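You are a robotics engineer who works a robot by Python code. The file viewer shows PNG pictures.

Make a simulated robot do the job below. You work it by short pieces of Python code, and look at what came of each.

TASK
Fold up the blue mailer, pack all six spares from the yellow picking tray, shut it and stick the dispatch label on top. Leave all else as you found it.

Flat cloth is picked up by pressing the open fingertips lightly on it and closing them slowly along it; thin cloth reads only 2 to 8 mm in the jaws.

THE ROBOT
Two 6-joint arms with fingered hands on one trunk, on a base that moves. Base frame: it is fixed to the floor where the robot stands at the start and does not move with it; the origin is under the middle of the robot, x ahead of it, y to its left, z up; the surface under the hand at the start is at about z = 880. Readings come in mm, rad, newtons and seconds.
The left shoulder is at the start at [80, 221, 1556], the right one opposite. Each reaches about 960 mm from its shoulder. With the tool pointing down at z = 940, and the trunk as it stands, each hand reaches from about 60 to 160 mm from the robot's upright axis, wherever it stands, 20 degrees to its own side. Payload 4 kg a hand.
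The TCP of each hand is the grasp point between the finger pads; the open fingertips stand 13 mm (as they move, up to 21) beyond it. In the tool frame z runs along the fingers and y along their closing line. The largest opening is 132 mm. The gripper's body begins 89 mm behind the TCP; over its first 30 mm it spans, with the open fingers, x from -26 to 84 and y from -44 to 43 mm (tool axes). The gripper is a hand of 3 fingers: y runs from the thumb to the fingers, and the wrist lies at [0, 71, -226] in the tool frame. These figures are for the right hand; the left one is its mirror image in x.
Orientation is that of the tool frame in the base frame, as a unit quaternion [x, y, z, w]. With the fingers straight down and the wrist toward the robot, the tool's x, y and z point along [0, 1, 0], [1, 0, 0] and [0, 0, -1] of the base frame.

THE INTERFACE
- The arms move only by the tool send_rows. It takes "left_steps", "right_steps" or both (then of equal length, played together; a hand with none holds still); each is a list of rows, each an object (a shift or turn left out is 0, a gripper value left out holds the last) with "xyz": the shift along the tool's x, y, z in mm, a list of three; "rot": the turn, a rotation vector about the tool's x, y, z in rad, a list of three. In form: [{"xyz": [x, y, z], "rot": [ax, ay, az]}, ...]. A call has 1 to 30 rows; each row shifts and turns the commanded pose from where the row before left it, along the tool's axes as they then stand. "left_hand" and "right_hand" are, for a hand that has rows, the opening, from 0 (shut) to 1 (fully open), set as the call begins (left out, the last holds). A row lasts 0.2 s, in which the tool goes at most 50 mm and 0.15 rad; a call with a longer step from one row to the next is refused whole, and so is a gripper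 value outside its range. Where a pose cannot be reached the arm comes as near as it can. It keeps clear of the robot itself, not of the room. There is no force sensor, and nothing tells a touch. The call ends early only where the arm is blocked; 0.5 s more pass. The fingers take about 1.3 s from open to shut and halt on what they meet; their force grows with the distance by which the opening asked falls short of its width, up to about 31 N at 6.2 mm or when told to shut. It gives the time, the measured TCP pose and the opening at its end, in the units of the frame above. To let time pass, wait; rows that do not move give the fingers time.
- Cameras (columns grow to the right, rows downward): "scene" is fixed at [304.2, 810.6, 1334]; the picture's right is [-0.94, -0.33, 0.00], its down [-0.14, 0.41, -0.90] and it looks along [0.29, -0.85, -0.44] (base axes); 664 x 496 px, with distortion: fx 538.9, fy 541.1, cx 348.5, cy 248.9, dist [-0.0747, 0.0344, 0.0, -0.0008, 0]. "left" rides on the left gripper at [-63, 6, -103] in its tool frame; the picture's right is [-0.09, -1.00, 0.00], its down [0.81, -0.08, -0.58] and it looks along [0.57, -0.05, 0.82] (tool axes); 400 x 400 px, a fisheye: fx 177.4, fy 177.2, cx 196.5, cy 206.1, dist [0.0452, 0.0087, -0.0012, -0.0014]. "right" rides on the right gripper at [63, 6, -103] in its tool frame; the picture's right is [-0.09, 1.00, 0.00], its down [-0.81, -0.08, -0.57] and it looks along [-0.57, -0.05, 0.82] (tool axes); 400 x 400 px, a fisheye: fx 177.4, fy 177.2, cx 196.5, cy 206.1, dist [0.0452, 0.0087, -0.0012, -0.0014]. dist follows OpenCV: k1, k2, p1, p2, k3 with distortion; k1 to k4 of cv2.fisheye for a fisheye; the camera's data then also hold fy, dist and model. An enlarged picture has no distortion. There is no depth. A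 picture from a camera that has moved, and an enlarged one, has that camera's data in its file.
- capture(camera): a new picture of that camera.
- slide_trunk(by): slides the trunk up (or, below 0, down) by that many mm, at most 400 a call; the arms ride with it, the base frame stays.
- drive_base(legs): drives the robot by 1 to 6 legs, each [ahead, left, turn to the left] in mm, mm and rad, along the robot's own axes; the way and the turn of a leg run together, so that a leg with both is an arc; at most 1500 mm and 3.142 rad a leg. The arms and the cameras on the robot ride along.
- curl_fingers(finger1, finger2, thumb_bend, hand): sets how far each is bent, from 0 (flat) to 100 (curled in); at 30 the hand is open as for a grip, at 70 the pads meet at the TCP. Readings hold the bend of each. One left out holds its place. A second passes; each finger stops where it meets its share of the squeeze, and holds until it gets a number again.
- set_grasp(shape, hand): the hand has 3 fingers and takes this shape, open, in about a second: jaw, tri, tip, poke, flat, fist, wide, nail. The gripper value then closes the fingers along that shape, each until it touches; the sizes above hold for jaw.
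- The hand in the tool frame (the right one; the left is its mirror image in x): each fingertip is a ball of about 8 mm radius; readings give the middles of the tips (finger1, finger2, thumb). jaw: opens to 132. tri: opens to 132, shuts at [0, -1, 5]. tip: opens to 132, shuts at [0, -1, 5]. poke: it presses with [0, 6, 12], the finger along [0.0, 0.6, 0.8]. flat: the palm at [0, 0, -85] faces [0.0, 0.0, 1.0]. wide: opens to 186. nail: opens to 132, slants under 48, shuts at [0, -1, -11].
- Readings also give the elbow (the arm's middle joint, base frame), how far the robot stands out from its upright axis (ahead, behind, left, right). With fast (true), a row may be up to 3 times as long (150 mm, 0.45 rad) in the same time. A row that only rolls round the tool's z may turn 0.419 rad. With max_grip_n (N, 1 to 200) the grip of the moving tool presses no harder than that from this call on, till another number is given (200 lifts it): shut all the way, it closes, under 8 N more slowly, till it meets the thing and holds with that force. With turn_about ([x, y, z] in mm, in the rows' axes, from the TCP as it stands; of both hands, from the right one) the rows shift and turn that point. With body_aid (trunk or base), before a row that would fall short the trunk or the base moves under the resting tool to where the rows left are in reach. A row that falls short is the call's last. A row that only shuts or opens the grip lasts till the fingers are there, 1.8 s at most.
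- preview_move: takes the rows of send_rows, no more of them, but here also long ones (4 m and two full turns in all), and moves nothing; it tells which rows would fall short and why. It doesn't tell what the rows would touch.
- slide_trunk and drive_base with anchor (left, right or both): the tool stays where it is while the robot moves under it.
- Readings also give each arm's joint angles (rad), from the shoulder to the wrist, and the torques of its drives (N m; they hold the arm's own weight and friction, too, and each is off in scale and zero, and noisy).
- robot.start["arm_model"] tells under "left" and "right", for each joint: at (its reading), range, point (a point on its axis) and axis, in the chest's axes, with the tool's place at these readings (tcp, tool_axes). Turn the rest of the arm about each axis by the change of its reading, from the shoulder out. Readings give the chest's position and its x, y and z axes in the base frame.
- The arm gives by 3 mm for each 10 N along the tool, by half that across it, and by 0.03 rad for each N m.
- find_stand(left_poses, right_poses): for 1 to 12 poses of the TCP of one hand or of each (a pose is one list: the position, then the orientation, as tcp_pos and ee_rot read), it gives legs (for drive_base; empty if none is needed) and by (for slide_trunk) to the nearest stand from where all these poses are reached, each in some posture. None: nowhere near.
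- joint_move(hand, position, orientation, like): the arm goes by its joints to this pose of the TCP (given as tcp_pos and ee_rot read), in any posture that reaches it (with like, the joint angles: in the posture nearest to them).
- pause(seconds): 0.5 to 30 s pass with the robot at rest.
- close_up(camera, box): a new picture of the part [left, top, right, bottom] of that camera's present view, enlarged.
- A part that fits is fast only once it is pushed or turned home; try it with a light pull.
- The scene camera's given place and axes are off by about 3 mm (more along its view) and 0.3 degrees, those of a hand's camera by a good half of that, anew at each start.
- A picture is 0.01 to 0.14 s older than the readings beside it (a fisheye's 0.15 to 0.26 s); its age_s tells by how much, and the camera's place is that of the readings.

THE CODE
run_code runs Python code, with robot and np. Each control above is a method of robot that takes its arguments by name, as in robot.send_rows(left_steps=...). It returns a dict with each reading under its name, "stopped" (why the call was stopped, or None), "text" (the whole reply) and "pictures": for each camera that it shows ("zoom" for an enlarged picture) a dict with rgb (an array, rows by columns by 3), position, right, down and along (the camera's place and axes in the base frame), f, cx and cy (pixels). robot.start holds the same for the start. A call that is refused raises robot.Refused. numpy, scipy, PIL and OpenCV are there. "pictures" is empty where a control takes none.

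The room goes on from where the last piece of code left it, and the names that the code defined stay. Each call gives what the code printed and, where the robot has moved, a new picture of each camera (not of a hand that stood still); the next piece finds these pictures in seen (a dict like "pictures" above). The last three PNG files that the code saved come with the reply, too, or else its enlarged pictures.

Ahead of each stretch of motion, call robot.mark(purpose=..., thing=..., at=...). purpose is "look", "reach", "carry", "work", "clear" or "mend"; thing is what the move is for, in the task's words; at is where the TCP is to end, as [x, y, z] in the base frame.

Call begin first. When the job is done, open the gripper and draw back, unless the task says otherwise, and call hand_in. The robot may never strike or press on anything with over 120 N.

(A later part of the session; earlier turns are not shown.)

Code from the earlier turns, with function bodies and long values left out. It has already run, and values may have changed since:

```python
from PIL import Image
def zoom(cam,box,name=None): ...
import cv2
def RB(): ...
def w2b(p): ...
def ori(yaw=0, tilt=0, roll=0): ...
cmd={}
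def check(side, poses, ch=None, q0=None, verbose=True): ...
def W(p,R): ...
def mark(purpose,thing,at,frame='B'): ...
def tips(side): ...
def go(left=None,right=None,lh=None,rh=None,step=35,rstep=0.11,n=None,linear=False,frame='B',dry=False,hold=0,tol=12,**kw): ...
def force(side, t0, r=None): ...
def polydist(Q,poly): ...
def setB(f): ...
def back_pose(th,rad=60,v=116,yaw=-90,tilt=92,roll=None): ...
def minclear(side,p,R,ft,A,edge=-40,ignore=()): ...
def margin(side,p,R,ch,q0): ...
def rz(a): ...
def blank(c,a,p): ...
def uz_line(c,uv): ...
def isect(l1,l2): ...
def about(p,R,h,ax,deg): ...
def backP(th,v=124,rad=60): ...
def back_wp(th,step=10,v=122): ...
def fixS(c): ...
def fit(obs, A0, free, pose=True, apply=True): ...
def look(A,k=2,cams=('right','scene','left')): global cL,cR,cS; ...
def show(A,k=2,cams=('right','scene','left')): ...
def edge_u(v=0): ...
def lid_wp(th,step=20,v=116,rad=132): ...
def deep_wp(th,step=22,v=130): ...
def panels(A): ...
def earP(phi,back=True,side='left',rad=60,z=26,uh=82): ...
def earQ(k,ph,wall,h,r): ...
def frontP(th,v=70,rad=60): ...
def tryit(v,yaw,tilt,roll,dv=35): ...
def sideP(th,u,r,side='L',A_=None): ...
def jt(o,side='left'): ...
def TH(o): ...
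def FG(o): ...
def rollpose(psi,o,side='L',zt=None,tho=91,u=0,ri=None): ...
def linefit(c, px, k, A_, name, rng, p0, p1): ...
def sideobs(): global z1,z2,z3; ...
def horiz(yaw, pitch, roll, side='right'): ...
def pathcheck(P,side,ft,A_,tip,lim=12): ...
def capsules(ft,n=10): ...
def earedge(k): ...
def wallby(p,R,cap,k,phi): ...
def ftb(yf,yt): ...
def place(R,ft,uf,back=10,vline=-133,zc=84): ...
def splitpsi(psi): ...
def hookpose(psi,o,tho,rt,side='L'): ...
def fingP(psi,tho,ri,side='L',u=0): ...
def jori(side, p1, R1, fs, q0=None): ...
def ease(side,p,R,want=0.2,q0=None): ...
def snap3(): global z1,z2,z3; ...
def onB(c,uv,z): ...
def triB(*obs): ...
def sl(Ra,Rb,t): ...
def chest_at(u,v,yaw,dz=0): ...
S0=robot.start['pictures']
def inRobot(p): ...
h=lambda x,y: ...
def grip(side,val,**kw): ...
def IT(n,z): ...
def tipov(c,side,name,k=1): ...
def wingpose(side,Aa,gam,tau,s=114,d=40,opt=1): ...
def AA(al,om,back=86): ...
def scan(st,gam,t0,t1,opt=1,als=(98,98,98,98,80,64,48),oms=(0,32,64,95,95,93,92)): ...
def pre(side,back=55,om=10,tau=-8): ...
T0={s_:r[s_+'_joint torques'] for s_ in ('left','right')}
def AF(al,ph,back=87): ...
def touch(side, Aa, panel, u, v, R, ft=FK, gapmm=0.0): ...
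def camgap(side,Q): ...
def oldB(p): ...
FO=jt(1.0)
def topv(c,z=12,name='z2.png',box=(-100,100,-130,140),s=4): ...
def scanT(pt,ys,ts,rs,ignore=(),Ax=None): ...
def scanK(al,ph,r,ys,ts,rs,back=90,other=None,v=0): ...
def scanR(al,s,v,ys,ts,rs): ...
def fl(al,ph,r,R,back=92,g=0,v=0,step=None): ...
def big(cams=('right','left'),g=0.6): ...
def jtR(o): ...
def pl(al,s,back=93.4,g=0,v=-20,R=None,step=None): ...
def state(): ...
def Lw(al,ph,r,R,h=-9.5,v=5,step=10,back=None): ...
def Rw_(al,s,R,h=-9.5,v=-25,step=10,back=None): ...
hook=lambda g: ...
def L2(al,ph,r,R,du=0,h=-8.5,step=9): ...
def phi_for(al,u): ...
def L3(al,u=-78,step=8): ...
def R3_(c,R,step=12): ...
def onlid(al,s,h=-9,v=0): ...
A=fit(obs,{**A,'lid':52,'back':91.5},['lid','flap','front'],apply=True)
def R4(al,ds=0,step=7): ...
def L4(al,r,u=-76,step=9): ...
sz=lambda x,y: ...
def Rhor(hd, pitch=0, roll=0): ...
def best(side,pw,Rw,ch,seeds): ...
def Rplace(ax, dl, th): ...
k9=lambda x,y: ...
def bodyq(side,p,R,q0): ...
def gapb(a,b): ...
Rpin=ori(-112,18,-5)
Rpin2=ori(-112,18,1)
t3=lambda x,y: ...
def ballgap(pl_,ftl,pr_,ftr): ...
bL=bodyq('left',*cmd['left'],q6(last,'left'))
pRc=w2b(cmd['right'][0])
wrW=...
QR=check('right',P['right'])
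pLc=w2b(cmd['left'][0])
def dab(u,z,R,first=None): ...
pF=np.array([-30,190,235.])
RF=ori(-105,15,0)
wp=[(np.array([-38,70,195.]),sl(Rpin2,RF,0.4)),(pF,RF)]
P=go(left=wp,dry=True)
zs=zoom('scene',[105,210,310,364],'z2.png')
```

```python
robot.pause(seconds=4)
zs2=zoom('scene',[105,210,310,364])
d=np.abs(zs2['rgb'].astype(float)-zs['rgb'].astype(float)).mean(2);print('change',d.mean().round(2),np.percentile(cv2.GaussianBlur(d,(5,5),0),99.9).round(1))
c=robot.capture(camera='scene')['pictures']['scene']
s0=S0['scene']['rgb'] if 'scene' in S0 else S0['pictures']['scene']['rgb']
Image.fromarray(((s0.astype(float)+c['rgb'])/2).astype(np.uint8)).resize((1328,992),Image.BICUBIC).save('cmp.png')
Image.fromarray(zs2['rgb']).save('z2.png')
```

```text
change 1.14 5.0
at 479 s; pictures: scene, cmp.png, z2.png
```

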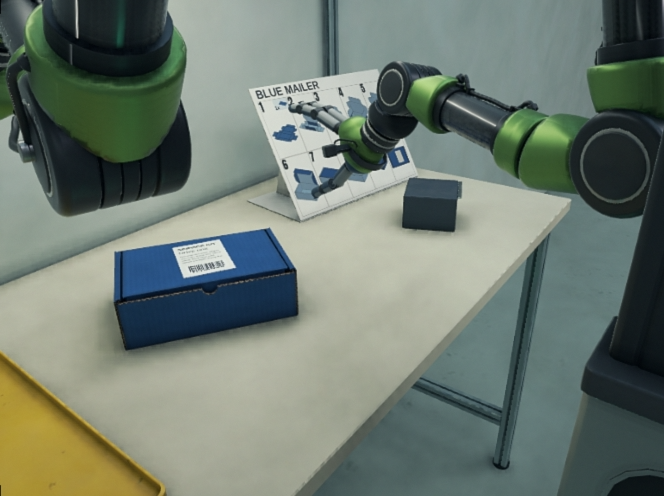

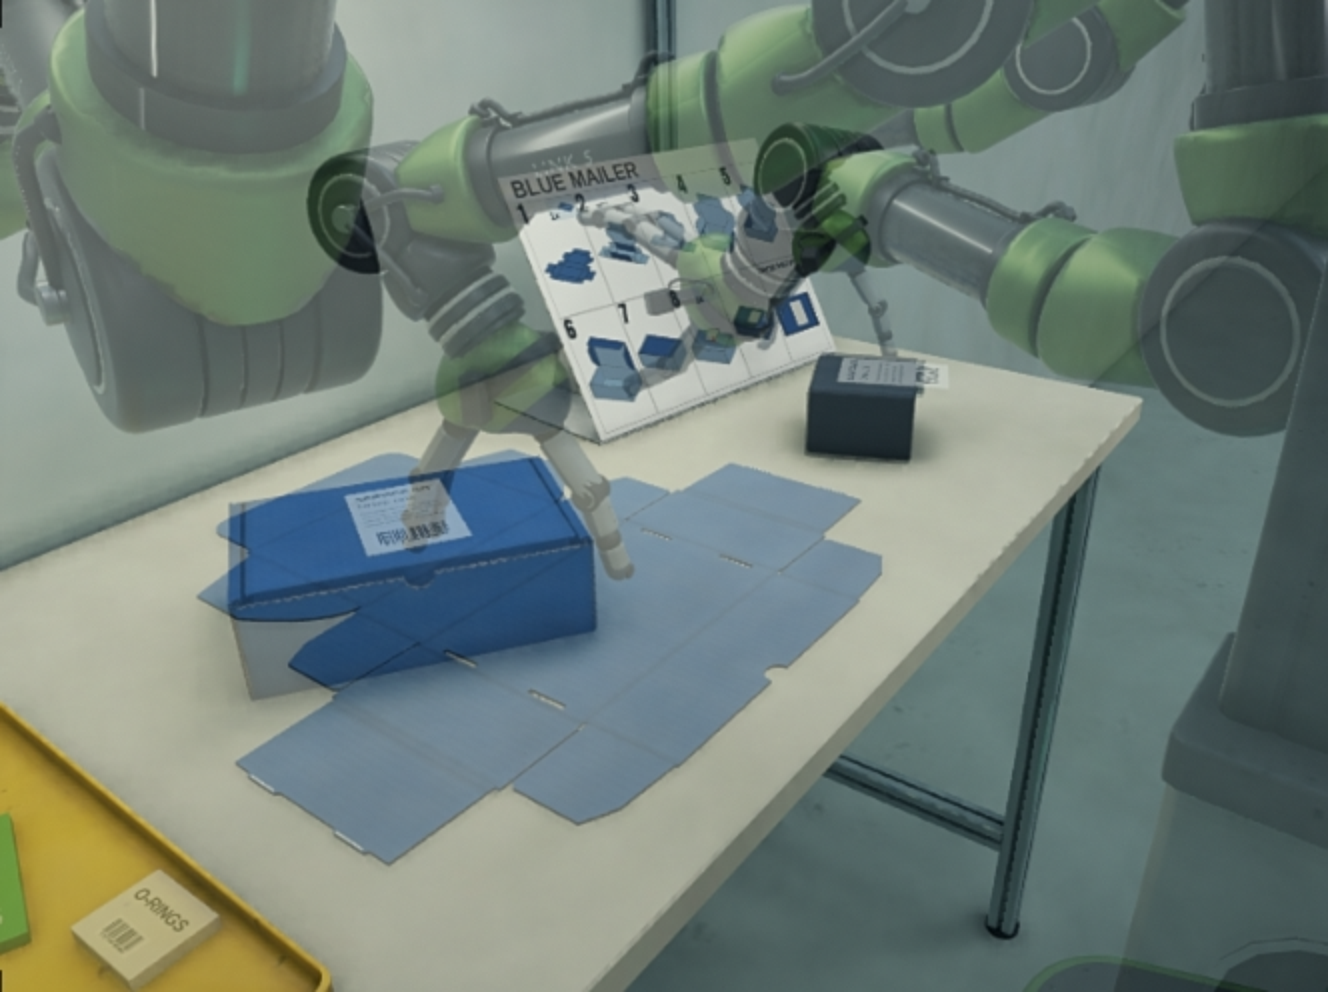

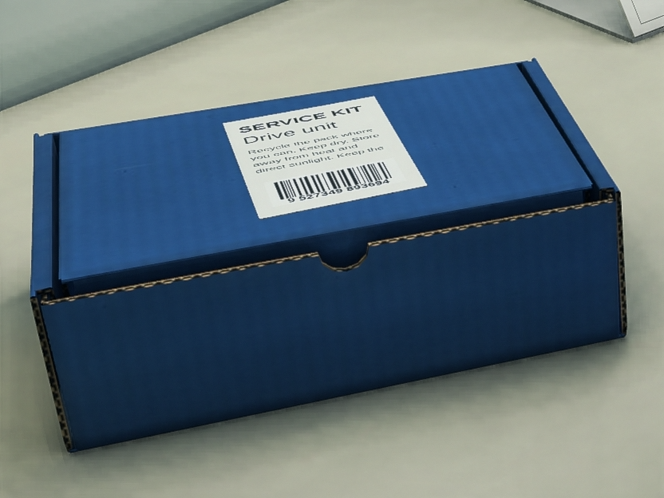

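Request:
hand_in()

```text
Handed in.
```

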